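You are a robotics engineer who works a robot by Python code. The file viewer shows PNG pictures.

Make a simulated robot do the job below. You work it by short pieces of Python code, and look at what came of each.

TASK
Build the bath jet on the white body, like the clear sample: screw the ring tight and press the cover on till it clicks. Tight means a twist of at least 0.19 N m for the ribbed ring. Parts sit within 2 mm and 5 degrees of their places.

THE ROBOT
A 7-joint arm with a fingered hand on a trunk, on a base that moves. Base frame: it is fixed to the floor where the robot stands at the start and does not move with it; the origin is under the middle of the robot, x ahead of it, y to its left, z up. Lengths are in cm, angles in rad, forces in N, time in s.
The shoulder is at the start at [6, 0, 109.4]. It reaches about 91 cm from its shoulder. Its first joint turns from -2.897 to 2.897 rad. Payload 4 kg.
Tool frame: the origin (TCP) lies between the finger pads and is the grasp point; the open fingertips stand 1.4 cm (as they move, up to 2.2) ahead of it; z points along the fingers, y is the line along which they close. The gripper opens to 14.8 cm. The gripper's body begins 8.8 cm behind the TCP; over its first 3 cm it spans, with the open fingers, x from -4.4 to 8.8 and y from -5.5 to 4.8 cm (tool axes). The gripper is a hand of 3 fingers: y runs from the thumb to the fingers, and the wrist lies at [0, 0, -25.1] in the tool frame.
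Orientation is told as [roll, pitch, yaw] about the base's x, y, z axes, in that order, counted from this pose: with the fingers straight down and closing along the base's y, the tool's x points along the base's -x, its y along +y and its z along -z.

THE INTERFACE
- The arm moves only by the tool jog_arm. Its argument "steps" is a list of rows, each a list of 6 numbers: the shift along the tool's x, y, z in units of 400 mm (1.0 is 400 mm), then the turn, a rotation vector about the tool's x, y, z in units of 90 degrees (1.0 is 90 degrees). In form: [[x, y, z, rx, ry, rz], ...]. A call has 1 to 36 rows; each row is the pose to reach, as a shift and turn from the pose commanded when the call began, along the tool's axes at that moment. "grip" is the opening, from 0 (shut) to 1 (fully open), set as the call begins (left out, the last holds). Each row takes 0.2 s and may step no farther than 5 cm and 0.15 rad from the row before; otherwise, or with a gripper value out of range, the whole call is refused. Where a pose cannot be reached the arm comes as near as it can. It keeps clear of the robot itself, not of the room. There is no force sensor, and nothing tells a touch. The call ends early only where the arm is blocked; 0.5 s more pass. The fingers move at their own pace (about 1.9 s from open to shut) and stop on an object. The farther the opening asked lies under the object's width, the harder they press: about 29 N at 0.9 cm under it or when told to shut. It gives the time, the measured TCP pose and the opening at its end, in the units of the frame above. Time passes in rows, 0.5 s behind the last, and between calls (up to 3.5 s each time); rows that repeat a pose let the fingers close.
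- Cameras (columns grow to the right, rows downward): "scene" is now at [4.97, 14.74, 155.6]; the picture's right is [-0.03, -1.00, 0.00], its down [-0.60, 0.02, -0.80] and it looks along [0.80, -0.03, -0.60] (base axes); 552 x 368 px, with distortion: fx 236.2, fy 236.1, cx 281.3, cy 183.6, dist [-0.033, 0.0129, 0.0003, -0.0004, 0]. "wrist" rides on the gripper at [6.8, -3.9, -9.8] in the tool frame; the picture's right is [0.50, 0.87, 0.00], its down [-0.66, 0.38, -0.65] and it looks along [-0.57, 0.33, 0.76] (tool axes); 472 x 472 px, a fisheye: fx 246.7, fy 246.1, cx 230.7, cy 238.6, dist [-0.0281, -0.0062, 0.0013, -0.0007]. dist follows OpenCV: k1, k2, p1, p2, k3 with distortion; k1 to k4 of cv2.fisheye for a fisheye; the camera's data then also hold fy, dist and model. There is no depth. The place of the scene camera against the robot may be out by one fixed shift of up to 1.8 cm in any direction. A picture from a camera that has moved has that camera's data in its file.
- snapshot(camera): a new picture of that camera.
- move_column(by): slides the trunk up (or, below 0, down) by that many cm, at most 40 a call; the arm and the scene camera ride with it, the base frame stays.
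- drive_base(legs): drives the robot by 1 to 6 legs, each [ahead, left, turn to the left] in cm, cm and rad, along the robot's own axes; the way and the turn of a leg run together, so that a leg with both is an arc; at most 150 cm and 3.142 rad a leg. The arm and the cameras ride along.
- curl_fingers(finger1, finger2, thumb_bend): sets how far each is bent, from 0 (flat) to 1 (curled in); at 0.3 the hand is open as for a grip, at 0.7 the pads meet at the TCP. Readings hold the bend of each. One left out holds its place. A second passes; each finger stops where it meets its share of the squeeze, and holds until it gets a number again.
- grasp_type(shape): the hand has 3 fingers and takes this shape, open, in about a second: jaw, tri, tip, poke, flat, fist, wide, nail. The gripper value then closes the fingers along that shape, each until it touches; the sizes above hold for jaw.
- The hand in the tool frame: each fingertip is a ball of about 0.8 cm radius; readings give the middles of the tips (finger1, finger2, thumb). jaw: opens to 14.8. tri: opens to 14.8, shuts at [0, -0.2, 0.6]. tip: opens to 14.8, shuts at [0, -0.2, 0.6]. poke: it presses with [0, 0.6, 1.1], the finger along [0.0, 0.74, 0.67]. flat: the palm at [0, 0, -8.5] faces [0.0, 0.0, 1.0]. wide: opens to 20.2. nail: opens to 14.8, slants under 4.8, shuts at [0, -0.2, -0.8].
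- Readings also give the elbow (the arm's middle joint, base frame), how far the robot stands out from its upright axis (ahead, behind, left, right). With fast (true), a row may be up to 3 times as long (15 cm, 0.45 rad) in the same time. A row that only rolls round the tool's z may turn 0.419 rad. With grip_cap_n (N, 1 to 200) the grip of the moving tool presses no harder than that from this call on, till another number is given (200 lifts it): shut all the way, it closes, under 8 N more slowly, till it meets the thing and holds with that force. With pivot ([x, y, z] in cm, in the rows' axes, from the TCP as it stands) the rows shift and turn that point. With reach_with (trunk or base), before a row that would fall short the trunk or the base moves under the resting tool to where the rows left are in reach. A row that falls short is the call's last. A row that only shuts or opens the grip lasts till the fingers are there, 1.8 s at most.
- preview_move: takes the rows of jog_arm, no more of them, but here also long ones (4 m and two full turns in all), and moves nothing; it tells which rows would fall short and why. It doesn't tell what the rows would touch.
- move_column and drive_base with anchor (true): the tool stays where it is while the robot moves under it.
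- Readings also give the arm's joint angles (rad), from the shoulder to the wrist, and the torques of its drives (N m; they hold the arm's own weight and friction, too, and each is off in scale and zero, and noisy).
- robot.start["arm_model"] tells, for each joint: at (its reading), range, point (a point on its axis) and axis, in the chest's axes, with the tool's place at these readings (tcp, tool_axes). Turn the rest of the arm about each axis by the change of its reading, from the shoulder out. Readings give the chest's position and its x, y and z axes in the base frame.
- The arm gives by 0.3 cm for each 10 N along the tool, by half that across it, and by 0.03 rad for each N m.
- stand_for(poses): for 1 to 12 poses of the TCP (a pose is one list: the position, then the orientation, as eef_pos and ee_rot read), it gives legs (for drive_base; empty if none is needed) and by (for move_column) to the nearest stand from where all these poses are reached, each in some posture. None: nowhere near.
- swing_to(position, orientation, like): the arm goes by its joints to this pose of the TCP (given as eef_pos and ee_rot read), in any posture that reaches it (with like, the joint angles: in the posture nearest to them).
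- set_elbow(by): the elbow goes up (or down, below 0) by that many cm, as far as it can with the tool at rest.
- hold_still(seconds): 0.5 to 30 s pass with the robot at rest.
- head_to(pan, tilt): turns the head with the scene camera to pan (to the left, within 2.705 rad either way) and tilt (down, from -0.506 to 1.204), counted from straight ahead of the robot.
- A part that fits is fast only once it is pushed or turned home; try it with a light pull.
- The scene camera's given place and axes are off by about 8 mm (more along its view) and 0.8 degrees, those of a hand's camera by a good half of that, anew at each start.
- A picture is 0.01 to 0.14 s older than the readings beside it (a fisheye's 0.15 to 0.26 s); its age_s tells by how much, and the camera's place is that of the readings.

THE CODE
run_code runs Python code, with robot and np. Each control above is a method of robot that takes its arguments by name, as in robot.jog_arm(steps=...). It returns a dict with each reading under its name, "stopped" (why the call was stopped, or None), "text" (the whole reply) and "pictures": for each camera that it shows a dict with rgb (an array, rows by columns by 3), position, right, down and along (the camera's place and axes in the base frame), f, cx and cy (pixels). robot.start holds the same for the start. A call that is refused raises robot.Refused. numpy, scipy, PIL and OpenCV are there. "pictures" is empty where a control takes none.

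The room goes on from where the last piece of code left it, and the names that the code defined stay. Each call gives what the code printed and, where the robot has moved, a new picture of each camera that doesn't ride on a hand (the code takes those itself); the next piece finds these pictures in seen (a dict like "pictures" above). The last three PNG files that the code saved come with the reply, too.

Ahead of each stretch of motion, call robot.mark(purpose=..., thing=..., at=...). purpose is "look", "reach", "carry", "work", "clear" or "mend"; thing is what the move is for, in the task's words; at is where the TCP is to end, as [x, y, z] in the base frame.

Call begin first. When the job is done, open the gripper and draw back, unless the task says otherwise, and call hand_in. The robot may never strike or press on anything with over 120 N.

Request:
begin()

```text
The code runs in /workdir/runs/start0.
time: 0.0
eef_pos: [28.55, -19.39, 114.35]
ee_rot: [-0.001, -0.001, 0.002]
gripper_width: 14.8
shape: jaw
bend: [0.3, 0.3, 0.3]
fingertips: [[7.15, 4.09, 0.61], [-7.09, 4.12, 0.64], [0.01, -8.14, 0.6]]
joint angles: [-0.147, -0.26, -0.703, 1.984, -0.171, 1.361, -2.075]
joint torques: [0.36, -2.65, 1.13, -4.2, -0.02, 0.04, 0.05]
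elbow: [0.29, -2.96, 142.9]
trunk travel left (down, up): [-52.9, 6.1]
robot x, y, heading: [-0.29, 0.04, -0.0]
stands out: [36.7, 28.5, 32.9, 28.5]
chest position: [-0.01, 0.1, 109.53]
chest axes: [[1.0, 0.0, 0.0], [0.0, 1.0, 0.0], [0.0, 0.0, 1.0]]
head pan, tilt: [-0.031, 0.644]
at 0 s; pictures: scene
```

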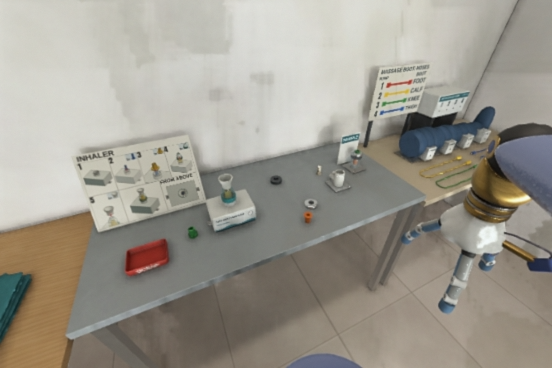

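```python
import numpy as np, cv2, json
from PIL import Image
s=robot.start
for k,v in s.items():
    if k not in('pictures','text'): print(k, v)
p=s['pictures']['scene']
print({k:v for k,v in p.items() if k!='rgb'})
im=Image.fromarray(p['rgb'])
im.crop((250,110,400,240)).resize((1200,1040),Image.LANCZOS).save('a.png')
im.crop((60,120,280,290)).resize((1320,1020),Image.LANCZOS).save('b.png')
w=robot.snapshot(camera='wrist')
print({k:v for k,v in w.items() if k not in('pictures',)})
w=w['pictures']['wrist']
print({k:v for k,v in w.items() if k!='rgb'})
Image.fromarray(w['rgb']).resize((944,944),Image.LANCZOS).save('c.png')
```

```text
stopped None
time 0.0
eef_pos [28.55, -19.39, 114.35]
ee_rot [-0.001, -0.001, 0.002]
gripper_width 14.8
shape jaw
bend [0.3, 0.3, 0.3]
fingertips [[7.15, 4.09, 0.61], [-7.09, 4.12, 0.64], [0.01, -8.14, 0.6]]
joint angles [-0.147, -0.26, -0.703, 1.984, -0.171, 1.361, -2.075]
joint torques [0.36, -2.65, 1.13, -4.2, -0.02, 0.04, 0.05]
elbow [0.29, -2.96, 142.9]
trunk travel left (down, up) [-52.9, 6.1]
robot x, y, heading [-0.29, 0.04, -0.0]
stands out [36.7, 28.5, 32.9, 28.5]
chest position [-0.01, 0.1, 109.53]
chest axes [[1.0, 0.0, 0.0], [0.0, 1.0, 0.0], [0.0, 0.0, 1.0]]
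head pan, tilt [-0.031, 0.644]
arm_model {'at': [-0.14591, -0.26005, -0.70372, 1.98409, -0.17087, 1.36083, -2.07572], 'range': [[-2.86234, 2.86234], [-1.46608, 2.05949], [-2.56563, 2.56563], [0.03491, 2.56563], [-2.86234, 2.86234], [-2.00713, 2.00713], [-3.00197, 3.00197]], 'point': [[6.0, 0.0, -16.17], [6.0, 0.0, 0.02], [3.43, -0.38, 9.78], [0.44, -3.21, 33.26], [9.66, -9.01, 34.62], [28.48, -19.42, 30.04], [28.48, -19.41, 23.04]], 'axis': [[0.0, 0.0, -1.0], [-0.1454, 0.9894, 0.0], [-0.2544, -0.0374, 0.9664], [0.5077, 0.8453, 0.1664], [0.856, -0.4731, -0.2085], [0.4838, 0.8752, 0.0001], [-0.0001, 0.0001, -1.0]], 'slides': [False, False, False, False, False, False, False], 'tcp': [28.48, -19.41, 4.97], 'tool_axes': [[-1.0, 0.0001, 0.0001], [0.0001, 1.0, 0.0001], [-0.0001, 0.0001, -1.0]]}
{'position': array([  4.97,  14.74, 155.6 ]), 'right': array([-0.0321, -0.9995,  0.    ]), 'down': array([-0.6003,  0.0192, -0.7996]), 'along': array([ 0.7991, -0.0257, -0.6006]), 'f': 236.2, 'cx': 281.3, 'cy': 183.6, 'fy': 236.1, 'dist': array([-0.033 ,  0.0129,  0.0003, -0.0004,  0.    ]), 'model': 'radial', 'age_s': 0.054}
{'stopped': None, 'text': 'taken', 'taken': ''}
{'position': array([ 21.63, -23.46, 124.05]), 'right': array([-5.007e-01,  8.656e-01,  4.000e-04]), 'down': array([0.6555, 0.3789, 0.6534]), 'along': array([ 0.5653,  0.3275, -0.7571]), 'f': 246.7, 'cx': 230.7, 'cy': 238.6, 'fy': 246.1, 'dist': array([-0.0281, -0.0062,  0.0013, -0.0007]), 'model': 'fisheye', 'age_s': 0.216}
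at 0 s; pictures: a.png, b.png, c.png
```

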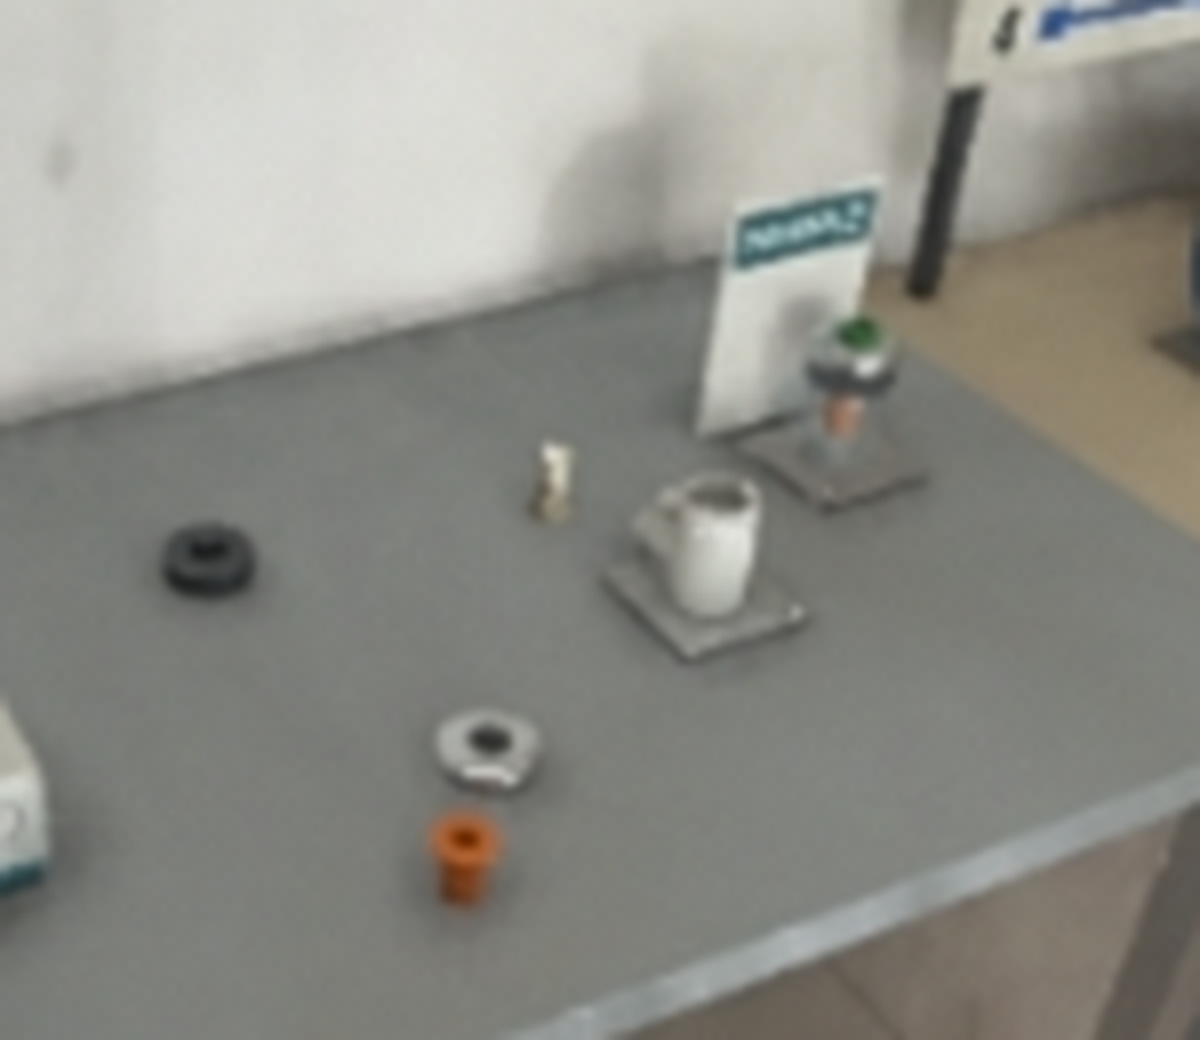

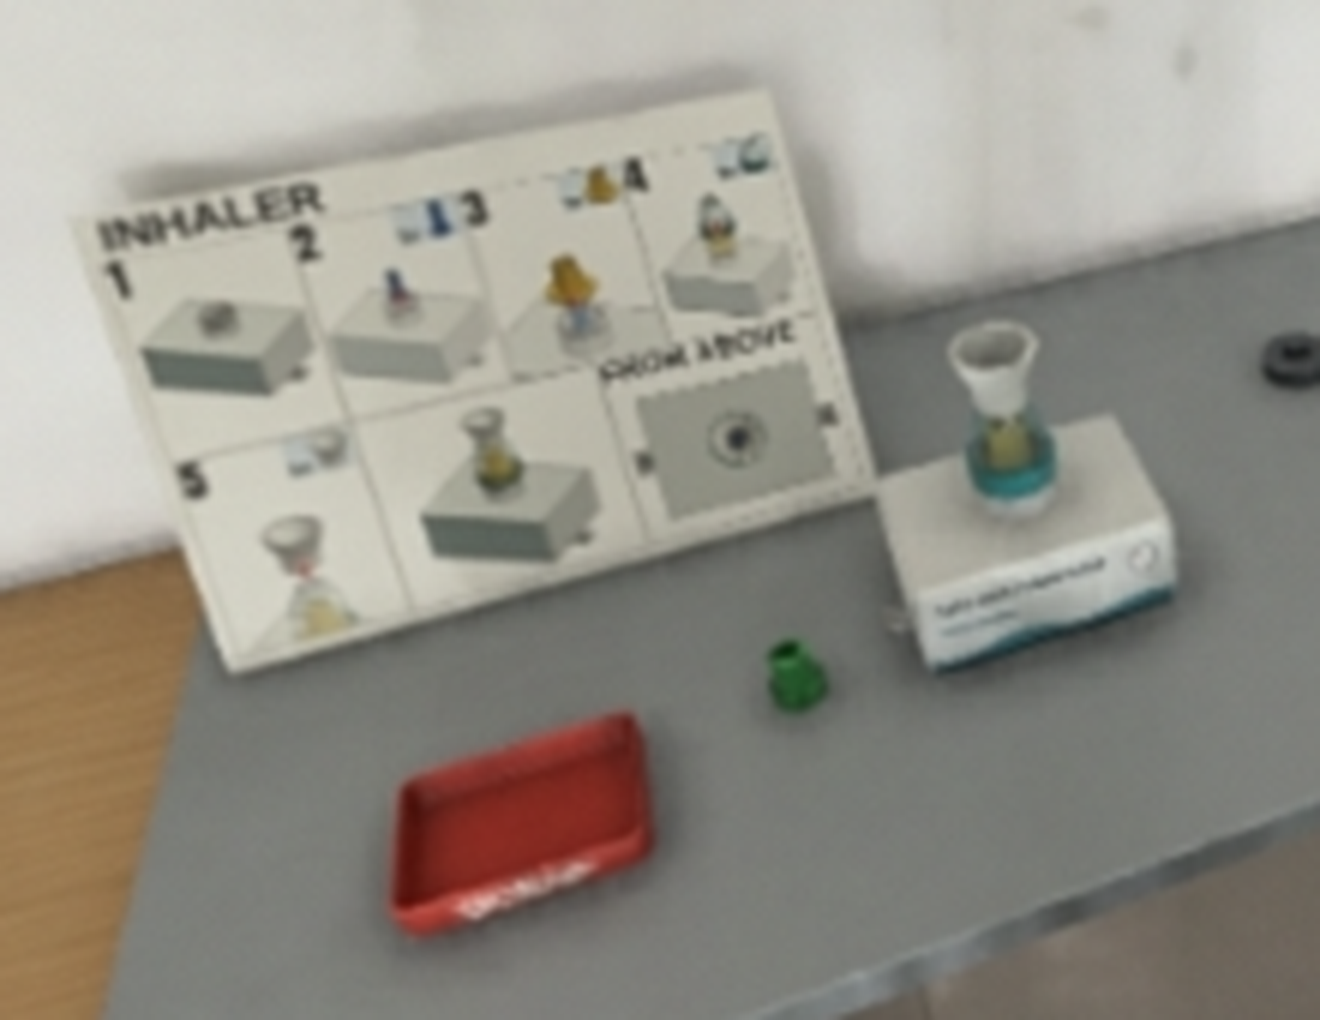

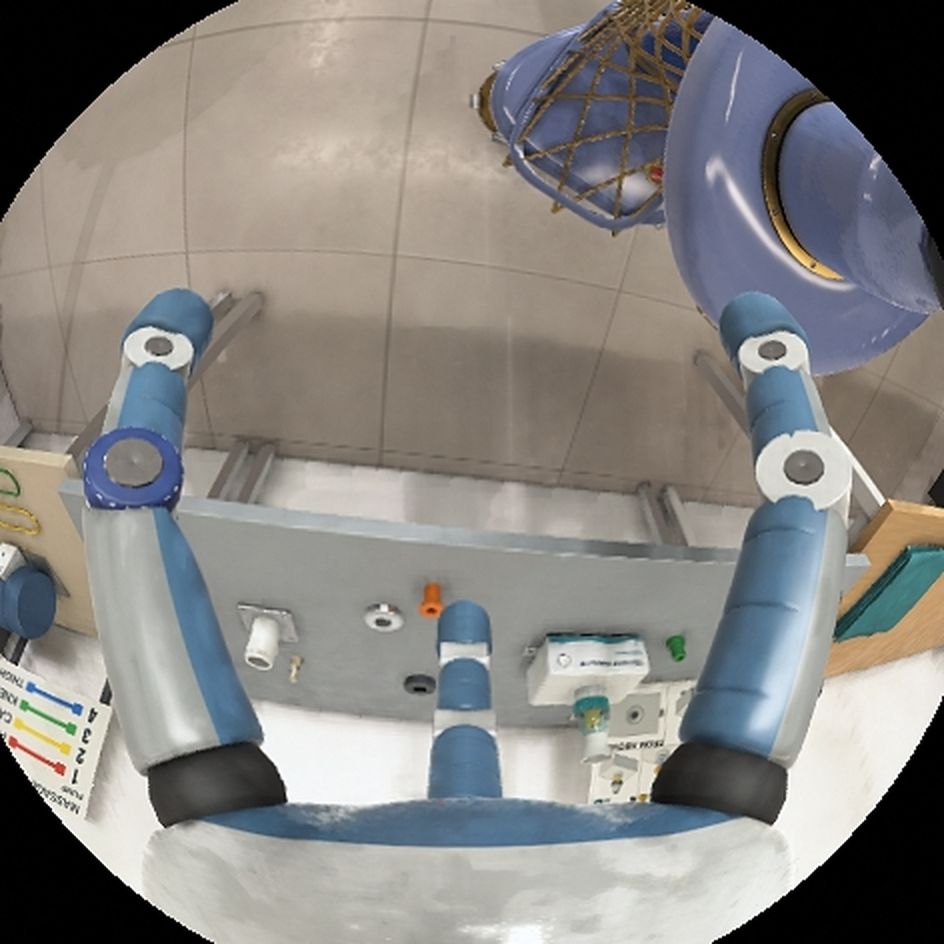

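```python
from scipy.spatial.transform import Rotation as Rot
from scipy.optimize import least_squares
def camR(c): return np.array([c['right'],c['down'],c['along']]).T
def camK(c): return np.array([[c['f'],0,c['cx']],[0,c.get('fy',c['f']),c['cy']],[0,0,1.]])
def ray(c,uv):
    uv=np.array(uv,float).reshape(-1,1,2)
    if c['model']=='fisheye':
        x=(uv[:,0,0]-c['cx'])/c['f']; y=(uv[:,0,1]-c['cy'])/c['fy']
        td=np.hypot(x,y); t=td.copy(); k=c['dist']
        for i in range(20):
            t=td/(1+k[0]*t**2+k[1]*t**4+k[2]*t**6+k[3]*t**8)
        s=np.sin(t)/np.maximum(td,1e-9)
        d=np.stack([x*s,y*s,np.cos(t)],1)
    else:
        n=cv2.undistortPoints(uv,camK(c),np.array(c['dist'],float))[:,0]
        d=np.c_[n,np.ones(len(n))]
    d=d@camR(c).T
    d/=np.linalg.norm(d,axis=1)[:,None]
    return d[0] if len(d)==1 else d
def proj(c,P):
    P=np.array(P,float); one=P.ndim==1; P=P.reshape(-1,3)
    q=(P-c['position'])@camR(c); k=c['dist']
    if c['model']=='fisheye':
        r=np.hypot(q[:,0],q[:,1]); t=np.arctan2(r,q[:,2])
        td=t*(1+k[0]*t**2+k[1]*t**4+k[2]*t**6+k[3]*t**8)
        u=np.stack([c['cx']+c['f']*td*q[:,0]/np.maximum(r,1e-9),c['cy']+c['fy']*td*q[:,1]/np.maximum(r,1e-9)],1)
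    else:
        x=q[:,0]/q[:,2]; y=q[:,1]/q[:,2]; r2=x*x+y*y
        g=1+k[0]*r2+k[1]*r2**2+k[4]*r2**3
        xd=x*g+2*k[2]*x*y+k[3]*(r2+2*x*x); yd=y*g+k[2]*(r2+2*y*y)+2*k[3]*x*y
        u=np.stack([c['cx']+c['f']*xd,c['cy']+c['fy']*yd],1)
    return u[0] if one else u
def onz(c,uv,z):
    d=ray(c,uv); 
    if d.ndim==1: return c['position']+d*(z-c['position'][2])/d[2]
    return c['position']+d*((z-c['position'][2])/d[:,2])[:,None]
def tri(obs):
    A=np.zeros((3,3));b=np.zeros(3)
    for c,uv in obs:
        d=ray(c,uv);M=np.eye(3)-np.outer(d,d);A+=M;b+=M@c['position']
    P=np.linalg.solve(A,b)
    return P,[np.round(proj(c,P)-np.array(uv),1) for c,uv in obs]
np.set_printoptions(precision=2,suppress=True,linewidth=160)
S0=p;W0=w
def A(u,v): return (250+(u+.5)/8-.5,110+(v+.5)/8-.5)
def B(u,v): return (60+(u+.5)/6-.5,120+(v+.5)/6-.5)
def C(u,v): return ((u+.5)/2-.5,(v+.5)/2-.5)
for n,a,c in [('ring',A(208,548),C(420,686)),('cover',A(490,740),C(384,618)),('orange',A(466,838),C(431,608)),('body',A(718,495),C(259,661)),('brass',A(556,450),C(293,680)),('green',B(786,652),C(680,659)),('inh',B(992,348),C(597,752))]:
    print(n,*tri([(S0,a),(W0,c)]))
for uv in [(67,335),(424,197),(366,146),(95,228)]:
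    print([onz(S0,uv,z) for z in (72,75,78)])
```

```text
ring [105.61  14.84  82.54] [array([-0.6,  1.8]), array([-1.4,  1.9])]
cover [86.1  -1.24 82.22] [array([-0.6,  2.4]), array([-2. ,  2.8])]
orange [74.85  1.67 85.55] [array([-0.5,  2.4]), array([-2.,  3.])]
body [102.63 -17.42  88.39] [array([-0.7,  1.3]), array([-1.3,  1.4])]
brass [113.04  -9.12  85.3 ] [array([-0.5,  1.1]), array([-1.1,  1.2])]
green [67.46 47.68 87.26] [array([-0.3,  1.6]), array([-0.9,  1.5])]
inh [ 78.98  34.34 102.23] [array([-0.7,  2.5]), array([-1.6,  2.5])]
[array([37.43, 82.58, 72.  ]), array([36.27, 80.14, 75.  ]), array([35.1 , 77.71, 78.  ])]
[array([101.34, -67.43,  72.  ]), array([ 97.88, -64.48,  75.  ]), array([ 94.42, -61.53,  78.  ])]
[array([161.3, -54.1,  72. ]), array([155.69, -51.63,  75.  ]), array([150.08, -49.16,  78.  ])]
[array([ 83.8 , 101.16,  72.  ]), array([80.97, 98.06, 75.  ]), array([78.14, 94.96, 78.  ])]
at 0 s; pictures: none, as the robot has not moved
```

```python
def virt(c,look,up=(0,0,1),fov=40,size=900,interp=cv2.INTER_CUBIC):
    a=np.array(look,float)-c['position'];a/=np.linalg.norm(a)
    r=np.cross(a,up);r/=np.linalg.norm(r);d=np.cross(a,r)
    f=size/2/np.tan(np.radians(fov/2))
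    v=dict(position=c['position'],right=r,down=d,along=a,f=f,fy=f,cx=(size-1)/2,cy=(size-1)/2,dist=np.zeros(5),model='radial')
    U,V=np.meshgrid(np.arange(size),np.arange(size))
    D=((U-v['cx'])/f)[...,None]*r+((V-v['cy'])/f)[...,None]*d+a
    uv=proj(c,c['position']+D.reshape(-1,3)).astype(np.float32).reshape(size,size,2)
    v['rgb']=cv2.remap(c['rgb'],uv[...,0],uv[...,1],interp)
    return v
def save(v,n): Image.fromarray(v['rgb'] if isinstance(v,dict) else v).save(n)
def draw(img,c,P,col=(255,0,0),sc=1,closed=False,off=(0,0)):
    u=((proj(c,P)-np.array(off)+.5)*sc-.5)
    cv2.polylines(img,[np.round(u*16).astype(np.int32)],closed,col,1,cv2.LINE_AA,4)
def circ(C,r,n=72,R=np.eye(3)):
    t=np.linspace(0,2*np.pi,n+1);return np.array(C)+np.c_[r*np.cos(t),r*np.sin(t),0*t]@R.T
v=virt(W0,(0,0,75),fov=110)
img=v['rgb'].copy()
draw(img,v,circ((0,0,0),28.5));draw(img,v,circ((0,0,30),28.5),(255,255,0));draw(img,v,circ((0,0,80),15),(0,255,0));draw(img,v,circ((6,0,93),8),(0,255,255))
save(img,'a.png')
hd=0.40
poses=[[106,15,83,0,0,0],[87,-1,83,0,0,0],[76,2,85,0,0,0],[103,-17,90,0,0,0],[103,-17,100,0,0,0],[113,-9,85,0,0,0],[68,48,85,0,0,0]]
r=robot.stand_for(poses=poses);print(r['text'])
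r=robot.stand_for(poses=poses[:6]);print(r['text'])
```

```text
legs: [[52.5, 0.0, 0.0]]
by: -20.0
legs: [[60.0, -15.0, 0.0]]
by: -20.0
at 0 s; pictures: scene, a.png
```

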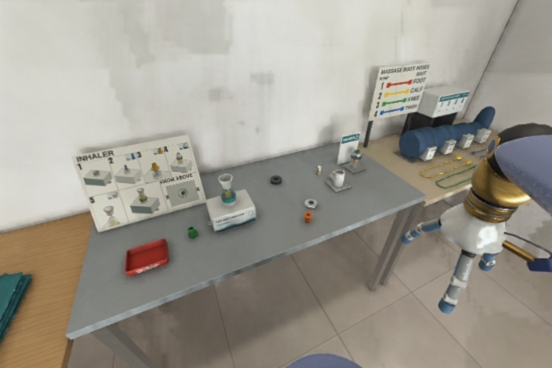

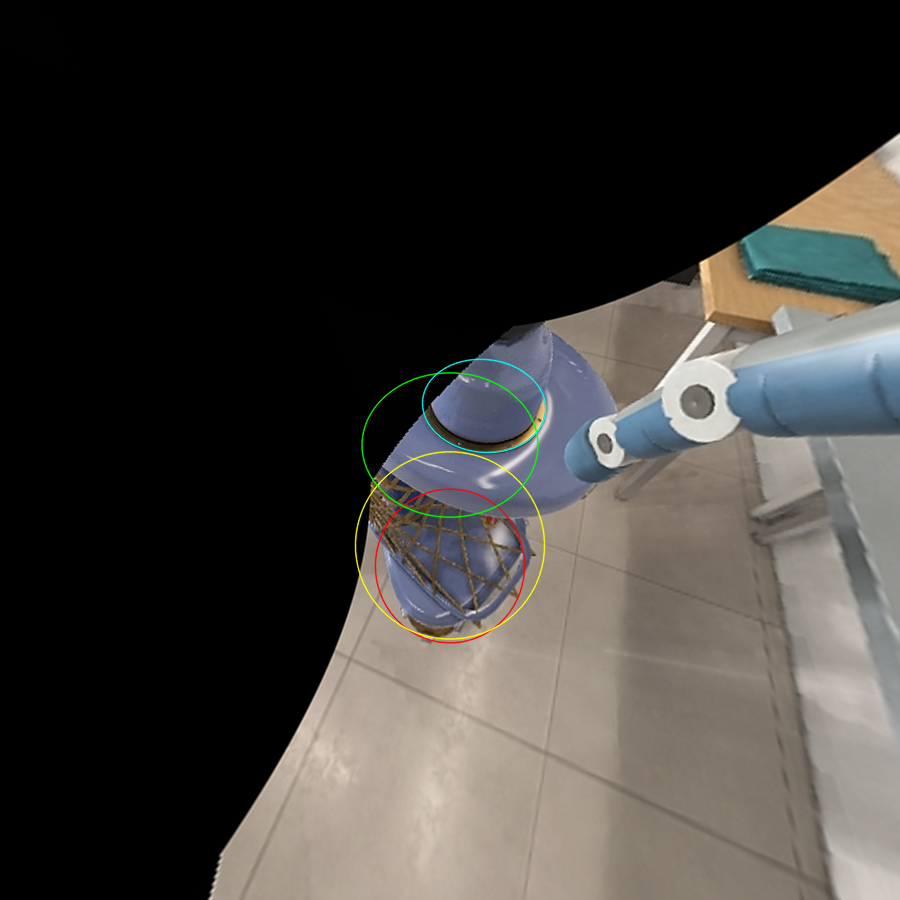

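```python
for z in (75,82,88,93):
    print(z,[onz(v,uv,z)[:2] for uv in [(553,335),(595,365),(615,405),(600,475),(560,508),(520,516),(470,510),(420,492),(385,468)]])
    print('   scene',[onz(S0,uv,z)[:2] for uv in [(290,366),(305,357),(325,353),(345,357),(360,366)]])
print([onz(v,uv,93.3)[:2] for uv in [(430,410),(450,437),(490,448),(530,435),(545,410)]])
# table edge points
for z in (79,80,81):
    print(z,onz(S0,[(67,333),(150,301),(240,267),(330,232),(424,197)],z)[:,:2].tolist())
    print(z,onz(W0,[C(62,490),C(300,520),C(500,547),C(700,563),C(866,567)],z)[:,:2].round(1).tolist())
```

```text
75 [array([-4.01, 41.49]), array([ 8.69, 38.86]), array([17.52, 30.92]), array([23.16, 14.05]), array([21.3 ,  3.91]), array([17.24, -1.72]), array([10.57, -6.47]), array([ 2.16, -9.78]), array([ -5.81, -10.72])]
   scene [array([26.45, 11.57]), array([28.47,  7.1 ]), array([29.25,  1.14]), array([28.04, -4.48]), array([25.73, -8.2 ])]
82 [array([-0.35, 32.22]), array([10.54, 29.97]), array([18.11, 23.16]), array([22.94,  8.7 ]), array([21.35,  0.  ]), array([17.87, -4.82]), array([12.14, -8.89]), array([  4.94, -11.73]), array([ -1.89, -12.54])]
   scene [array([24.59, 11.85]), array([26.43,  7.77]), array([27.14,  2.32]), array([26.04, -2.81]), array([23.93, -6.21])]
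88 [array([ 2.78, 24.27]), array([12.12, 22.34]), array([18.61, 16.51]), array([22.75,  4.11]), array([21.39, -3.34]), array([18.41, -7.48]), array([ 13.5 , -10.97]), array([  7.32, -13.4 ]), array([  1.47, -14.1 ])]
   scene [array([22.99, 12.08]), array([24.68,  8.33]), array([25.34,  3.33]), array([24.32, -1.38]), array([22.38, -4.5 ])]
93 [array([ 5.4 , 17.65]), array([13.44, 15.99]), array([19.03, 10.97]), array([22.6 ,  0.29]), array([21.42, -6.13]), array([18.85, -9.7 ]), array([ 14.63, -12.7 ]), array([  9.31, -14.8 ]), array([  4.26, -15.4 ])]
   scene [array([21.65, 12.28]), array([23.22,  8.81]), array([23.83,  4.18]), array([22.89, -0.19]), array([21.09, -3.07])]
[array([ 2.2 , -6.04]), array([ 6.91, -7.4 ]), array([11.41, -5.39]), array([13.77, -0.68]), array([12.92,  3.84])]
79 [[35.253400683950964, 77.27016481119242], [44.243685226000835, 56.50124119217877], [56.22973512381058, 28.30549934202218], [71.96971543626303, -8.134897069635786], [93.26680762133894, -60.55072669880294]]
79 [[91.1, -60.5], [72.9, -19.3], [63.6, 7.0], [51.8, 38.1], [34.0, 83.2]]
80 [[34.85805602750252, 76.45384412175126], [43.73097393062224, 55.95605527583179], [55.56054798120209, 28.128404050350873], [71.0950455219515, -7.836269170554379], [92.11410778294025, -59.56781903954964]]
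80 [[89.5, -59.6], [71.8, -19.4], [62.7, 6.3], [51.2, 36.8], [33.7, 80.8]]
81 [[34.46271137105408, 75.6375234323101], [43.21826263524363, 55.4108693594848], [54.89136083859359, 27.951308758679566], [70.22037560763998, -7.537641271472973], [90.96140794454158, -58.58491138029634]]
81 [[88.0, -58.8], [70.7, -19.5], [61.8, 5.6], [50.5, 35.4], [33.4, 78.4]]
at 0 s; pictures: none, as the robot has not moved
```

```python
AM=s['arm_model'];Q0=np.array(AM['at']);PT=np.array(AM['point']);AX=np.array(AM['axis']);AX/=np.linalg.norm(AX,axis=1)[:,None];RG=np.array(AM['range'])
def fk_chest(q,full=False):
    R=np.eye(3);t=np.zeros(3);pts=[]
    for i in range(7):
        pts.append(R@PT[i]+t)
        Ri=Rot.from_rotvec(AX[i]*(q[i]-Q0[i])).as_matrix()
        t=R@(PT[i]-Ri@PT[i])+t;R=R@Ri
    o=(R@np.array(AM['tcp'])+t,R@np.array(AM['tool_axes']).T)
    return o+(np.array(pts),) if full else o
R0=np.diag([-1.,1,-1])
def rpy2R(e): return Rot.from_euler('xyz',e).as_matrix()@R0
def R2rpy(R): return Rot.from_matrix(R@R0.T).as_euler('xyz')
print(fk_chest(Q0))
for e in (0.035,0.2,0.4,0.6,0.8,1.0):
    q=Q0.copy();q[3]=e;_,_,pts=fk_chest(q,True);print(e,np.linalg.norm(pts[5]-pts[1]))
N=np.array([.922,.3875,0]);T=np.array([-.3875,.922,0])
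for n,a in [('ring',A(208,565)),('cover',A(490,755)),('orange',A(463,890)),('body',A(708,595)),('brass',A(551,513)),('green',B(799,690)),('sample',A(830,458)),('sign',A(700,435)),('sign',A(850,400))]:
    P=onz(S0,a,80.5);print(n,P,round(P@N,1),round(P@T,1))
```

```text
(array([ 28.48, -19.41,   4.97]), array([[-1.,  0., -0.],
       [ 0.,  1.,  0.],
       [ 0.,  0., -1.]]))
0.035 66.11641824145947
0.2 66.39879490497188
0.4 66.1358108141808
0.6 65.2122801282851
0.8 63.637441767090344
1.0 61.42705183563181
ring [108.06  14.52  80.5 ] 105.3 -28.5
cover [88.35 -1.98 80.5 ] 80.7 -36.1
orange [77.39  0.95 80.5 ] 71.7 -29.1
body [103.63 -18.51  80.5 ] 88.4 -57.2
brass [113.49  -9.61  80.5 ] 100.9 -52.8
green [71.02 49.19 80.5 ] 84.5 17.8
sample [119.95 -31.25  80.5 ] 98.5 -75.3
sign [123.37 -22.37  80.5 ] 105.1 -68.4
sign [128.04 -35.08  80.5 ] 104.5 -82.0
at 0 s; pictures: none, as the robot has not moved
```

```python
def show(r,keys=('time','eef_pos','ee_rot','gripper_width','bend','fingertips','joint angles','joint torques','robot x, y, heading','chest position','stopped')):
    for k in keys:
        if k in r: print(k,r[k])
def leg_to(cur,tgt):
    th=tgt[2]-cur[2];c,s_=np.cos(cur[2]),np.sin(cur[2])
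    d=np.array([[c,s_],[-s_,c]])@(np.array(tgt[:2])-np.array(cur[:2]))
    if abs(th)>1e-4:
        V=np.array([[np.sin(th),-(1-np.cos(th))],[1-np.cos(th),np.sin(th)]])/th
        d=np.linalg.solve(V,d)
    return [float(d[0]),float(d[1]),float(th)]
tg=33*N-34*T
leg=leg_to([0,0,0],[tg[0],tg[1],0.40]);print(tg,leg)
hp=tg+28.5*N-19.4*T
robot.mark(purpose='reach',thing='bath jet parts on the table',at=[float(hp[0]),float(hp[1]),114.3])
r=robot.drive_base(legs=[leg]);print(r['text']);last=r
```

```text
[ 43.6  -18.56   0.  ] [39.30599714609283, -27.03256421366611, 0.4]
time: 3.1
eef_pos: [76.93, -26.67, 114.39]
ee_rot: [0.001, 0.0, 0.392]
gripper_width: 14.8
shape: jaw
bend: [0.3, 0.3, 0.3]
fingertips: [[7.15, 4.09, 0.61], [-7.09, 4.12, 0.64], [0.01, -8.14, 0.6]]
joint angles: [-0.147, -0.26, -0.703, 1.984, -0.171, 1.361, -2.075]
joint torques: [0.09, -2.8, 1.29, -4.09, -0.14, -0.13, 0.09]
elbow: [44.82, -22.42, 142.79]
trunk travel left (down, up): [-52.9, 6.1]
robot x, y, heading: [43.36, -19.66, 0.397]
stands out: [36.7, 32.8, 32.9, 30.3]
chest position: [43.07, -19.62, 109.5]
chest axes: [[0.924, 0.3823, 0.0005], [-0.3823, 0.924, -0.0004], [-0.0006, 0.0002, 1.0]]
head pan, tilt: [-0.031, 0.644]
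at 3 s; pictures: scene
```

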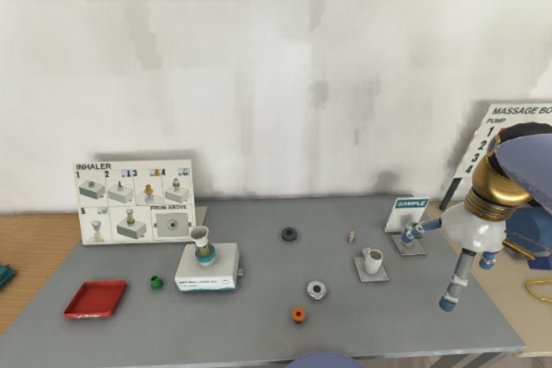

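```python
def snap(cam='wrist'):
    return robot.snapshot(camera=cam)['pictures'][cam]
def avgsnap(cam='wrist',n=4):
    L=[snap(cam) for i in range(n)]
    c=dict(L[-1]);c['rgb']=np.mean([l['rgb'].astype(float) for l in L],0).round().astype(np.uint8);return c
def crop(c,box,sc):
    return np.array(Image.fromarray(c['rgb']).crop(box).resize(((box[2]-box[0])*sc,(box[3]-box[1])*sc),Image.LANCZOS))
S1=avgsnap('scene');W1=avgsnap()
print(S1['position'],W1['position'])
save(crop(S1,(270,190,440,335),7),'a.png')
save(crop(W1,(0,0,472,472),2),'b.png')
save(crop(S1,(55,240,255,330),6),'c.png')
```

```text
[ 42.09  -4.1  155.6 ] [ 72.05 -32.94 124.1 ]
at 3 s; pictures: a.png, b.png, c.png
```

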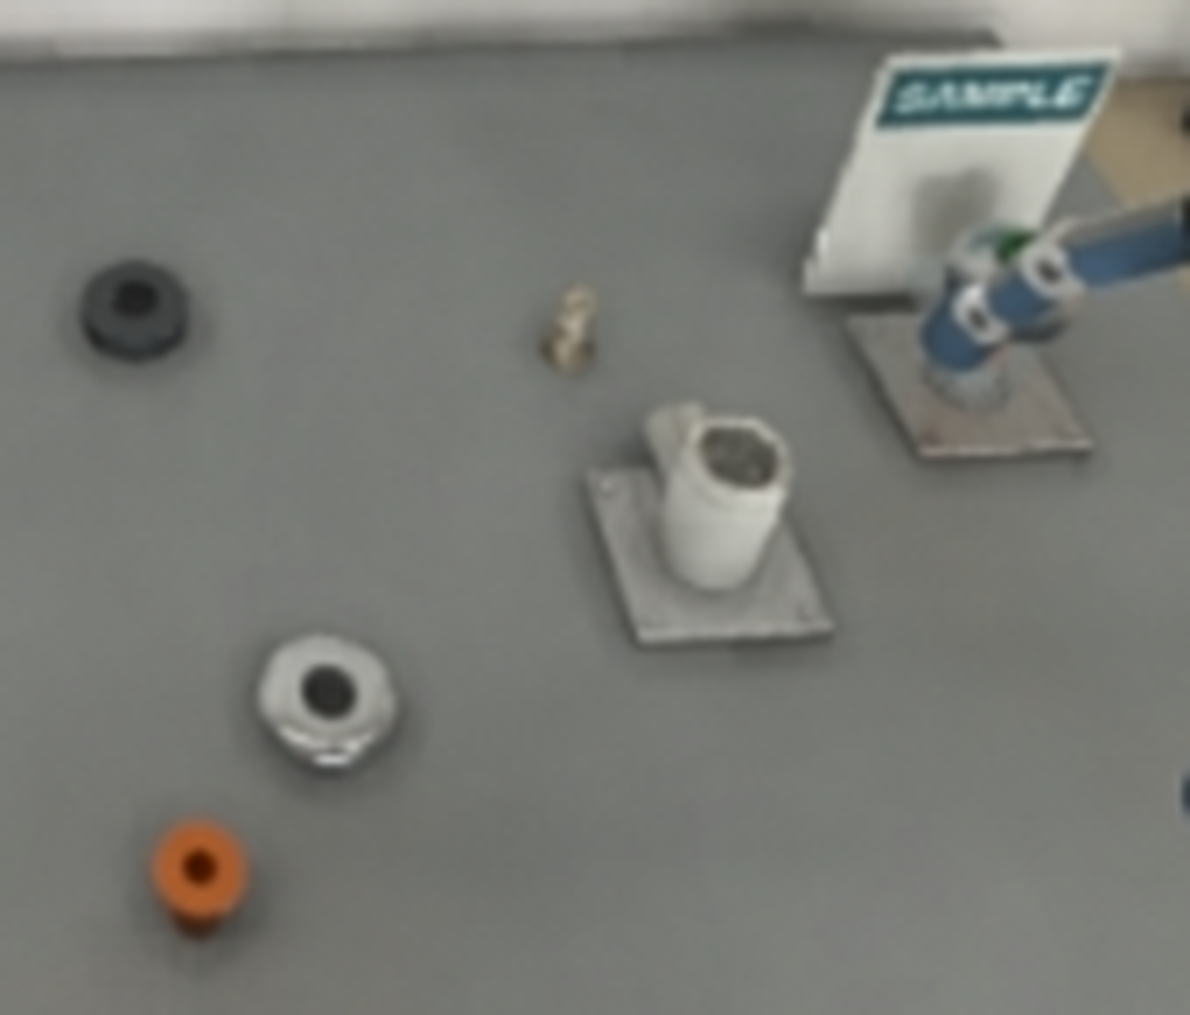

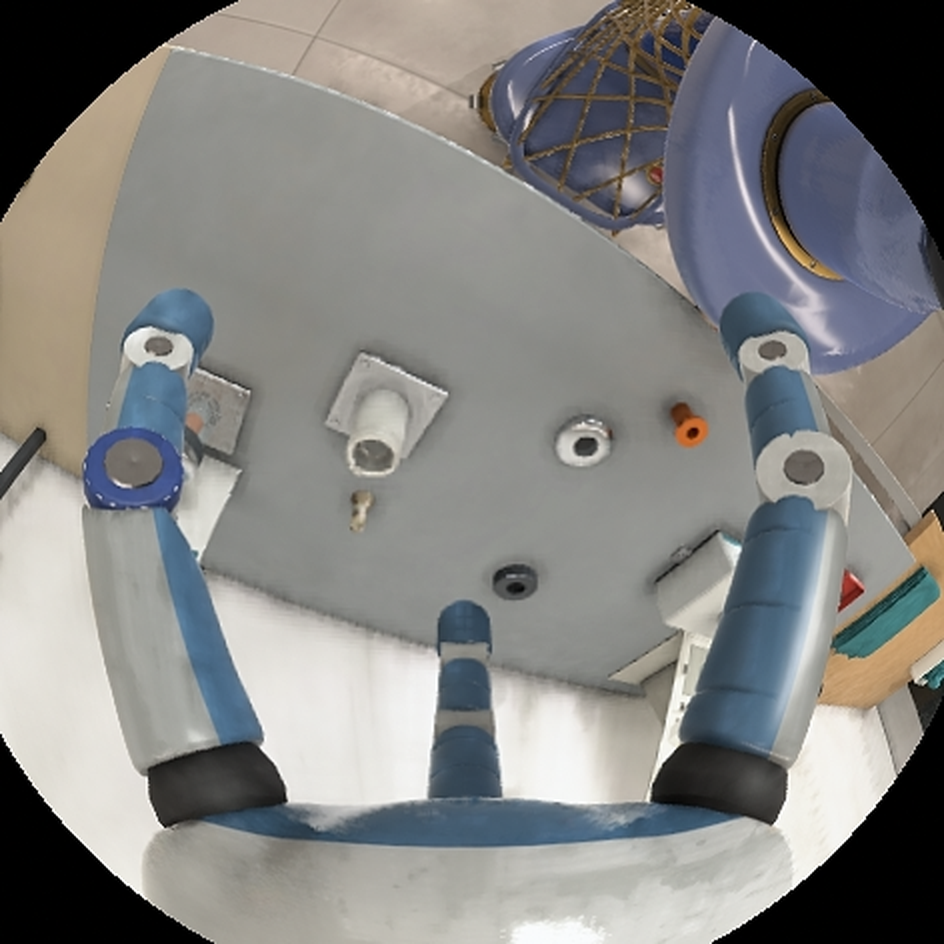

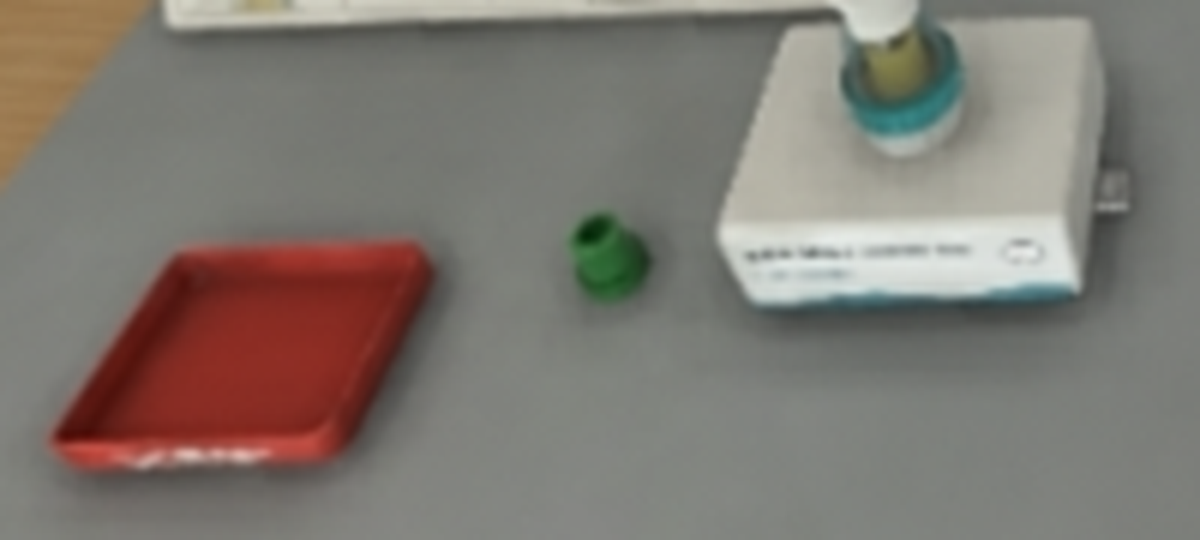

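```python
def A1(u,v): return (270+(u+.5)/7-.5,190+(v+.5)/7-.5)
def B1(u,v): return (55+(u+.5)/6-.5,240+(v+.5)/6-.5)
obs={'ring':[(S0,A(208,548)),(W0,C(420,686)),(S1,A1(135,298)),(W1,C(516,586))],
'cover':[(S0,A(490,740)),(W0,C(384,618)),(S1,A1(328,691)),(W1,C(586,445))],
'orange':[(S0,A(466,838)),(W0,C(431,608)),(S1,A1(200,867)),(W1,C(693,432))],
'body':[(S0,A(718,495)),(W0,C(259,661)),(S1,A1(738,457)),(W1,C(372,457))],
'brass':[(S0,A(556,450)),(W0,C(293,680)),(S1,A1(579,295)),(W1,C(358,526))],
'green':[(S0,B(786,652)),(W0,C(680,659)),(S1,B1(595,232))],
'samp':[(S0,A(860,328)),(S1,A1(1018,240))],
'plateFL':[(S0,A(692,655)),(S1,A1(640,636)),(W1,C(448,394))],
'plateFR':[(S0,A(812,615)),(S1,A1(832,627)),(W1,C(360,353))],
}
for n,o in obs.items():
    P,e=tri(o);print(n,P,round(P@N,1),round(P@T,1),e)
    if len(o)==4: print('     W only',tri([o[1],o[3]]),' S only',tri([o[0],o[2]]))
v=virt(W1,(106,-17,84),fov=35);save(v,'a.png')
v=virt(W1,(84,0,82),fov=30);save(v,'b.png')
```

```text
ring [100.4   14.15  85.26] 98.1 -25.9 [array([0.8, 3.4]), array([2.6, 3.2]), array([1.4, 2.4]), array([-4.4,  4.5])]
     W only (array([97.73, 11.96, 85.81]), [array([0.5, 0.8]), array([-0.4, -1.3])])  S only (array([98.97, 14.39, 88.26]), [array([0.3, 0.2]), array([-0.3, -0.4])])
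cover [81.54 -1.4  85.36] 74.6 -32.9 [array([1.6, 4. ]), array([2.3, 4.7]), array([1.6, 3.6]), array([-5.2,  6.3])]
     W only (array([79.75, -2.67, 85.41]), [array([0.7, 1. ]), array([-0.6, -1.6])])  S only (array([81.12, -0.62, 87.97]), [array([0.4, 0.2]), array([-0.4, -0.5])])
orange [71.12  1.31 88.38] 66.1 -26.3 [array([2., 4.]), array([2.8, 4.9]), array([2.1, 3.8]), array([-5. ,  6.2])]
     W only (array([69.62, -0.05, 88.48]), [array([0.8, 1.1]), array([-0.6, -1.7])])  S only (array([70.99,  2.09, 90.61]), [array([0.4, 0.2]), array([-0.5, -0.6])])
body [ 95.95 -16.5   91.51] 82.1 -52.4 [array([1.5, 3.8]), array([2.7, 3.3]), array([1.4, 2.3]), array([-6.2,  7.8])]
     W only (array([ 93.39, -17.59,  91.98]), [array([0.6, 0.7]), array([-0.6, -1.4])])  S only (array([ 94.09, -15.15,  94.82]), [array([0.6, 0.3]), array([-0.8, -0.7])])
brass [106.73  -8.65  87.98] 95.1 -49.3 [array([1. , 3.4]), array([2.7, 2.4]), array([1.5, 2.2]), array([-5.2,  6.7])]
     W only (array([103.18, -10.27,  88.97]), [array([0.2, 0.3]), array([-0.2, -0.6])])  S only (array([104.43,  -7.64,  91.44]), [array([0.4, 0.2]), array([-0.4, -0.4])])
green [66.64 47.31 87.85] 79.8 17.8 [array([-0.3,  2.2]), array([0.6, 1.7]), array([ 2.1, -0.9])]
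samp [109.8  -27.23  97.03] 90.7 -67.7 [array([-0.2, -0.1]), array([0.3, 0.2])]
plateFL [ 88.69 -13.94  86.23] 76.4 -47.2 [array([1.3, 2.2]), array([1.6, 2.9]), array([-2.1, 10.9])]
plateFR [ 92.11 -22.08  86.32] 76.4 -56.1 [array([1.6, 2.2]), array([1.6, 2.8]), array([-1.9, 11.8])]
at 3 s; pictures: a.png, b.png
```

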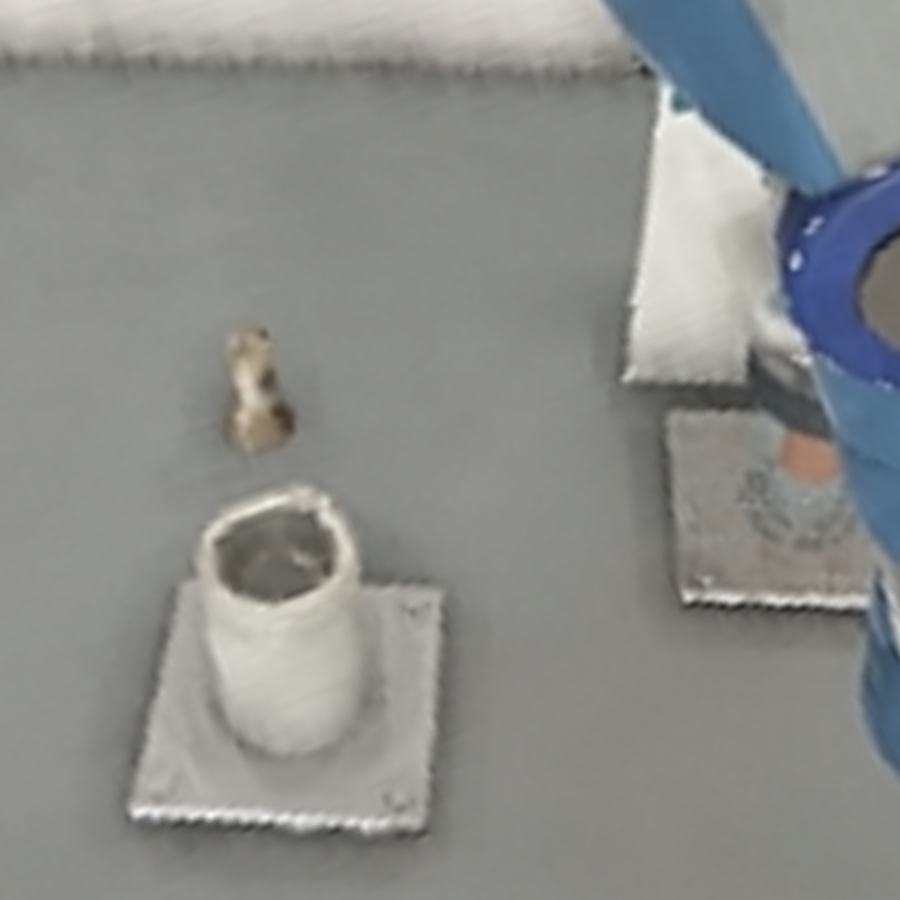

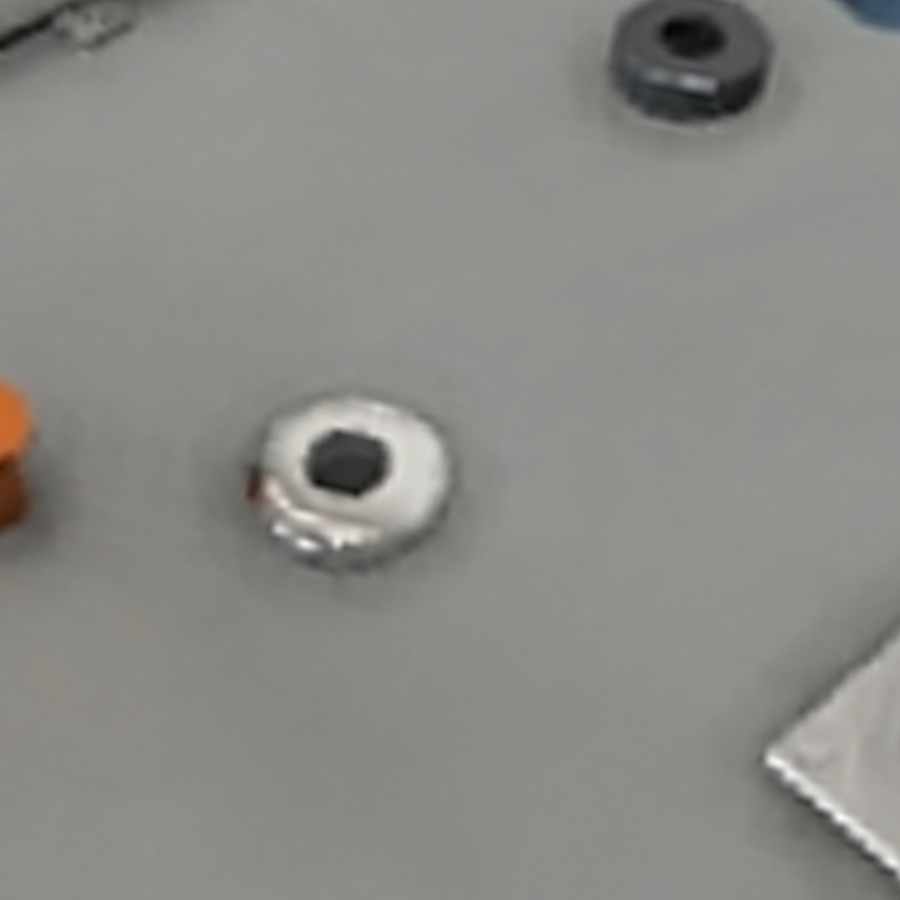

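```python
def corr(c,x):
    # x: shift (3, cm) and turn (3, rad) in the camera's own axes
    R=camR(c);Rn=R@Rot.from_rotvec(x[3:6]).as_matrix()
    d=dict(c);d['position']=c['position']+R@x[:3];d['right'],d['down'],d['along']=Rn.T;return d
def moved(c,x,piv):
    R=Rot.from_rotvec([0,0,x[2]]).as_matrix();d=dict(c)
    d['position']=R@(c['position']-piv)+piv+np.array([x[0],x[1],0])
    for k in('right','down','along'): d[k]=R@c[k]
    return d
va=virt(W1,(106,-17,84),fov=35)
def V2c(v,c,uv): return tuple(proj(c,c['position']+ray(v,uv)))
obs['plateFL'][2]=(W1,V2c(va,W1,(132,812)));obs['plateFR'][2]=(W1,V2c(va,W1,(426,824)))
obs['brass'][3]=(W1,V2c(va,W1,(250,337)))
obs['body'][3]=(W1,V2c(va,W1,(277,553)))
obs['sampFL']=[(S0,A(830,503)),(S1,A1(922,453)),(W1,V2c(va,W1,(684,597)))]
obs['sampBL']=[(S0,A(730,440)),(S1,A1(848,320)),(W1,V2c(va,W1,(667,412)))]
obs['signBL']=[(S0,A(700,436)),(S1,A1(808,292)),(W1,V2c(va,W1,(626,382)))]
obs['tabFR']=[(S0,(424,197)),(S1,(526,346)),(W1,C(170,47)),(W0,C(60,490))]
names=list(obs);P0=np.array([tri(obs[n])[0] for n in names])
def res(x,sb):
    r=[]
    for i,n in enumerate(names):
        for c,uv in obs[n]:
            cc=corr(c,x[:6] if c['model']!='fisheye' else x[6:12])
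            if c is S1 or c is W1: cc=moved(cc,x[12:15],np.array([43,-19.6,0]))
            r+=list((proj(cc,x[15+3*i:18+3*i])-uv)/0.6)
    r+=list(x[:3]/1.2)+list(x[3:6]/0.014)+list(x[6:9]/.4)+list(x[9:12]/.007)+list(x[12:14]/sb)+[x[14]/(sb*0.02)]
    return np.array(r)
for sb in (0.2,2):
    o=least_squares(res,np.r_[np.zeros(15),P0.ravel()],args=(sb,),loss='soft_l1');x=o.x
    print('cost',o.cost,'scene',x[:3],np.degrees(x[3:6]),'wrist',x[6:9],np.degrees(x[9:12]),'base',x[12:14],np.degrees(x[14]))
    for i,n in enumerate(names):
        P=x[15+3*i:18+3*i];print(n,P,round(P@N,1),round(P@T,1))
    print(np.round(o.fun[:-15]*.6,1))
```

```text
cost 21.381918982692643 scene [ 1.44  2.29 -0.46] [0.67 0.44 0.53] wrist [0.02 0.14 0.03] [-1.06 -0.39 -0.63] base [ 0.02 -0.01] 0.07533094882575425
ring [98.16 12.05 87.58] 95.2 -26.9
cover [80.4  -2.68 86.93] 73.1 -33.6
orange [70.4   0.08 89.43] 64.9 -27.2
body [ 93.29 -17.51  93.8 ] 79.2 -52.3
brass [103.67 -10.03  90.75] 91.7 -49.4
green [65.3  44.39 89.29] 77.4 15.6
samp [108.05 -29.17  96.81] 88.3 -68.8
plateFL [ 87.73 -15.19  86.81] 75.0 -48.0
plateFR [ 91.   -23.19  86.96] 74.9 -56.6
sampFL [101.83 -27.27  87.48] 83.3 -64.6
sampBL [110.25 -23.78  87.03] 92.4 -64.6
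signBL [111.48 -21.75  86.78] 94.4 -63.3
tabFR [ 83.99 -56.38  85.83] 55.6 -84.5
[ 0.3  0.4  0.3  0.5 -0.1  0.5 -0.4  0.2  0.1  0.2  0.1  0.9 -0.2  0.4 -0.2 -0.1  0.2 -0.1  0.5  0.5  0.   0.2 -0.3 -0.1  0.4  0.3  0.2 -0.1  0.1 -0.2  0.
  0.1  0.2  0.1  0.2 -0.3  0.3 -0.3  0.1  0.1  0.4 -0.5 -0.2 -1.  -0.9 -0.2 -1.  -0.2  0.3  0.2 -0.6 -0.3  0.2  0.2 -0.  -0.  -0.4 -0.2  0.1  0.   0.  -0.1
 -0.6  0.   0.3  0.3 -0.   0.1  0.9  0.1 -0.4 -0.2 -0.  -0.   0.4 -0.1 -0.5  0.5 -0.2  0.2  1.  -1.8 -0.5 -0.4  0.2 -0.1 -0.3 -0.6]
cost 21.025737419801686 scene [ 0.87  2.07 -0.89] [0.69 0.48 0.64] wrist [-0.01  0.15  0.06] [-1.1  -0.4  -0.52] base [ 0.83 -0.37] 0.20791355062545175
ring [99.37 12.5  87.07] 96.5 -27.0
cover [81.36 -2.43 86.36] 74.1 -33.8
orange [71.21  0.37 88.91] 65.8 -27.3
body [ 94.47 -17.49  93.32] 80.3 -52.7
brass [104.98  -9.91  90.24] 93.0 -49.8
green [66.01 45.29 88.88] 78.4 16.2
samp [109.45 -29.32  96.35] 89.6 -69.4
plateFL [ 88.82 -15.13  86.22] 76.0 -48.4
plateFR [ 92.15 -23.25  86.36] 75.9 -57.1
sampFL [103.14 -27.39  86.88] 84.5 -65.2
sampBL [111.67 -23.85  86.44] 93.7 -65.3
signBL [112.88 -21.79  86.23] 95.6 -63.8
tabFR [ 85.09 -57.01  85.1 ] 56.4 -85.5
[ 0.3  0.5  0.3  0.5 -0.1  0.5 -0.4  0.2  0.1  0.2  0.1  0.8 -0.2  0.4 -0.2 -0.1  0.3 -0.1  0.4  0.4 -0.1  0.2 -0.3 -0.1  0.3  0.3  0.2 -0.1  0.1 -0.3  0.
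  0.1  0.1  0.1  0.2 -0.3  0.3 -0.3  0.1  0.1  0.6 -0.4 -0.1 -1.1 -0.9 -0.3 -1.1 -0.2  0.3  0.2 -0.6 -0.3  0.2  0.2 -0.  -0.  -0.5 -0.3  0.1  0.   0.  -0.1
 -0.7 -0.   0.4  0.3 -0.   0.1  0.8  0.1 -0.4 -0.2 -0.  -0.   0.3 -0.1 -0.5  0.5 -0.2  0.1  0.9 -1.9 -0.4 -0.3  0.2 -0.1 -0.3 -0.6]
at 3 s; pictures: none, as the robot has not moved
```

```python
o=least_squares(res,np.r_[np.zeros(15),P0.ravel()],args=(0.3,),loss='soft_l1');x=o.x
XS=x[:6].copy();XW=x[6:12].copy()
S1c=corr(S1,XS);W1c=corr(W1,XW)
E=onz(W1c,[C(172,46),C(300,79),C(440,132),C(520,176),C(620,240),C(690,300),C(822,420),C(905,533)],85.8)
print(E@N,E@T)
E=onz(S1c,[(520,346),(450,349),(380,355),(250,362),(200,365)],85.8);print(E@N,E@T)
sh=np.array(last['chest position'])+6*np.array(last['chest axes'][0]);print('shoulder',sh,sh@N,sh@T)
for z in (86,88,90,92):
    E=onz(W1c,[C(712,20),C(680,100),C(665,200),C(678,275),C(705,315),C(830,372),C(890,350),C(935,315)],z)
    E2=onz(S1c,[(290,366),(305,357),(325,353),(345,357),(360,366)],z)
    print(z,np.linalg.norm((E-sh)[:,:2],axis=1),np.linalg.norm((E2-sh)[:,:2],axis=1), (E2@N).max())
v=virt(W1c,sh+12*N+[0,0,-22],fov=60);save(v,'a.png')
save(crop(S1,(230,320,430,368),6),'b.png')
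```

```text
[55.43 55.62 55.35 55.43 55.33 55.71 54.94 55.15] [-84.4  -71.4  -59.63 -52.76 -43.27 -34.69 -10.07  33.41]
[55.5  55.75 55.51 55.76 55.69] [-83.09 -64.9  -46.74 -14.69  -2.68]
shoulder [ 48.61 -17.33 109.5 ] 38.108205500000004 -34.8126814
86 [14.39 12.34 14.25 16.71 17.89 23.22 25.69 28.69] [19.4  19.16 18.6  17.69 16.6 ] 56.639478971830584
88 [14.59 13.12 14.86 16.86 17.66 21.44 23.28 25.85] [18.98 18.66 18.01 17.03 15.9 ] 56.01545077238406
90 [14.87 13.92 15.49 17.08 17.54 19.76 20.93 23.02] [18.56 18.17 17.44 16.37 15.2 ] 55.39142257293753
92 [15.25 14.72 16.15 17.37 17.51 18.21 18.65 20.22] [18.16 17.7  16.87 15.73 14.51] 54.767394373490994
at 3 s; pictures: a.png, b.png
```

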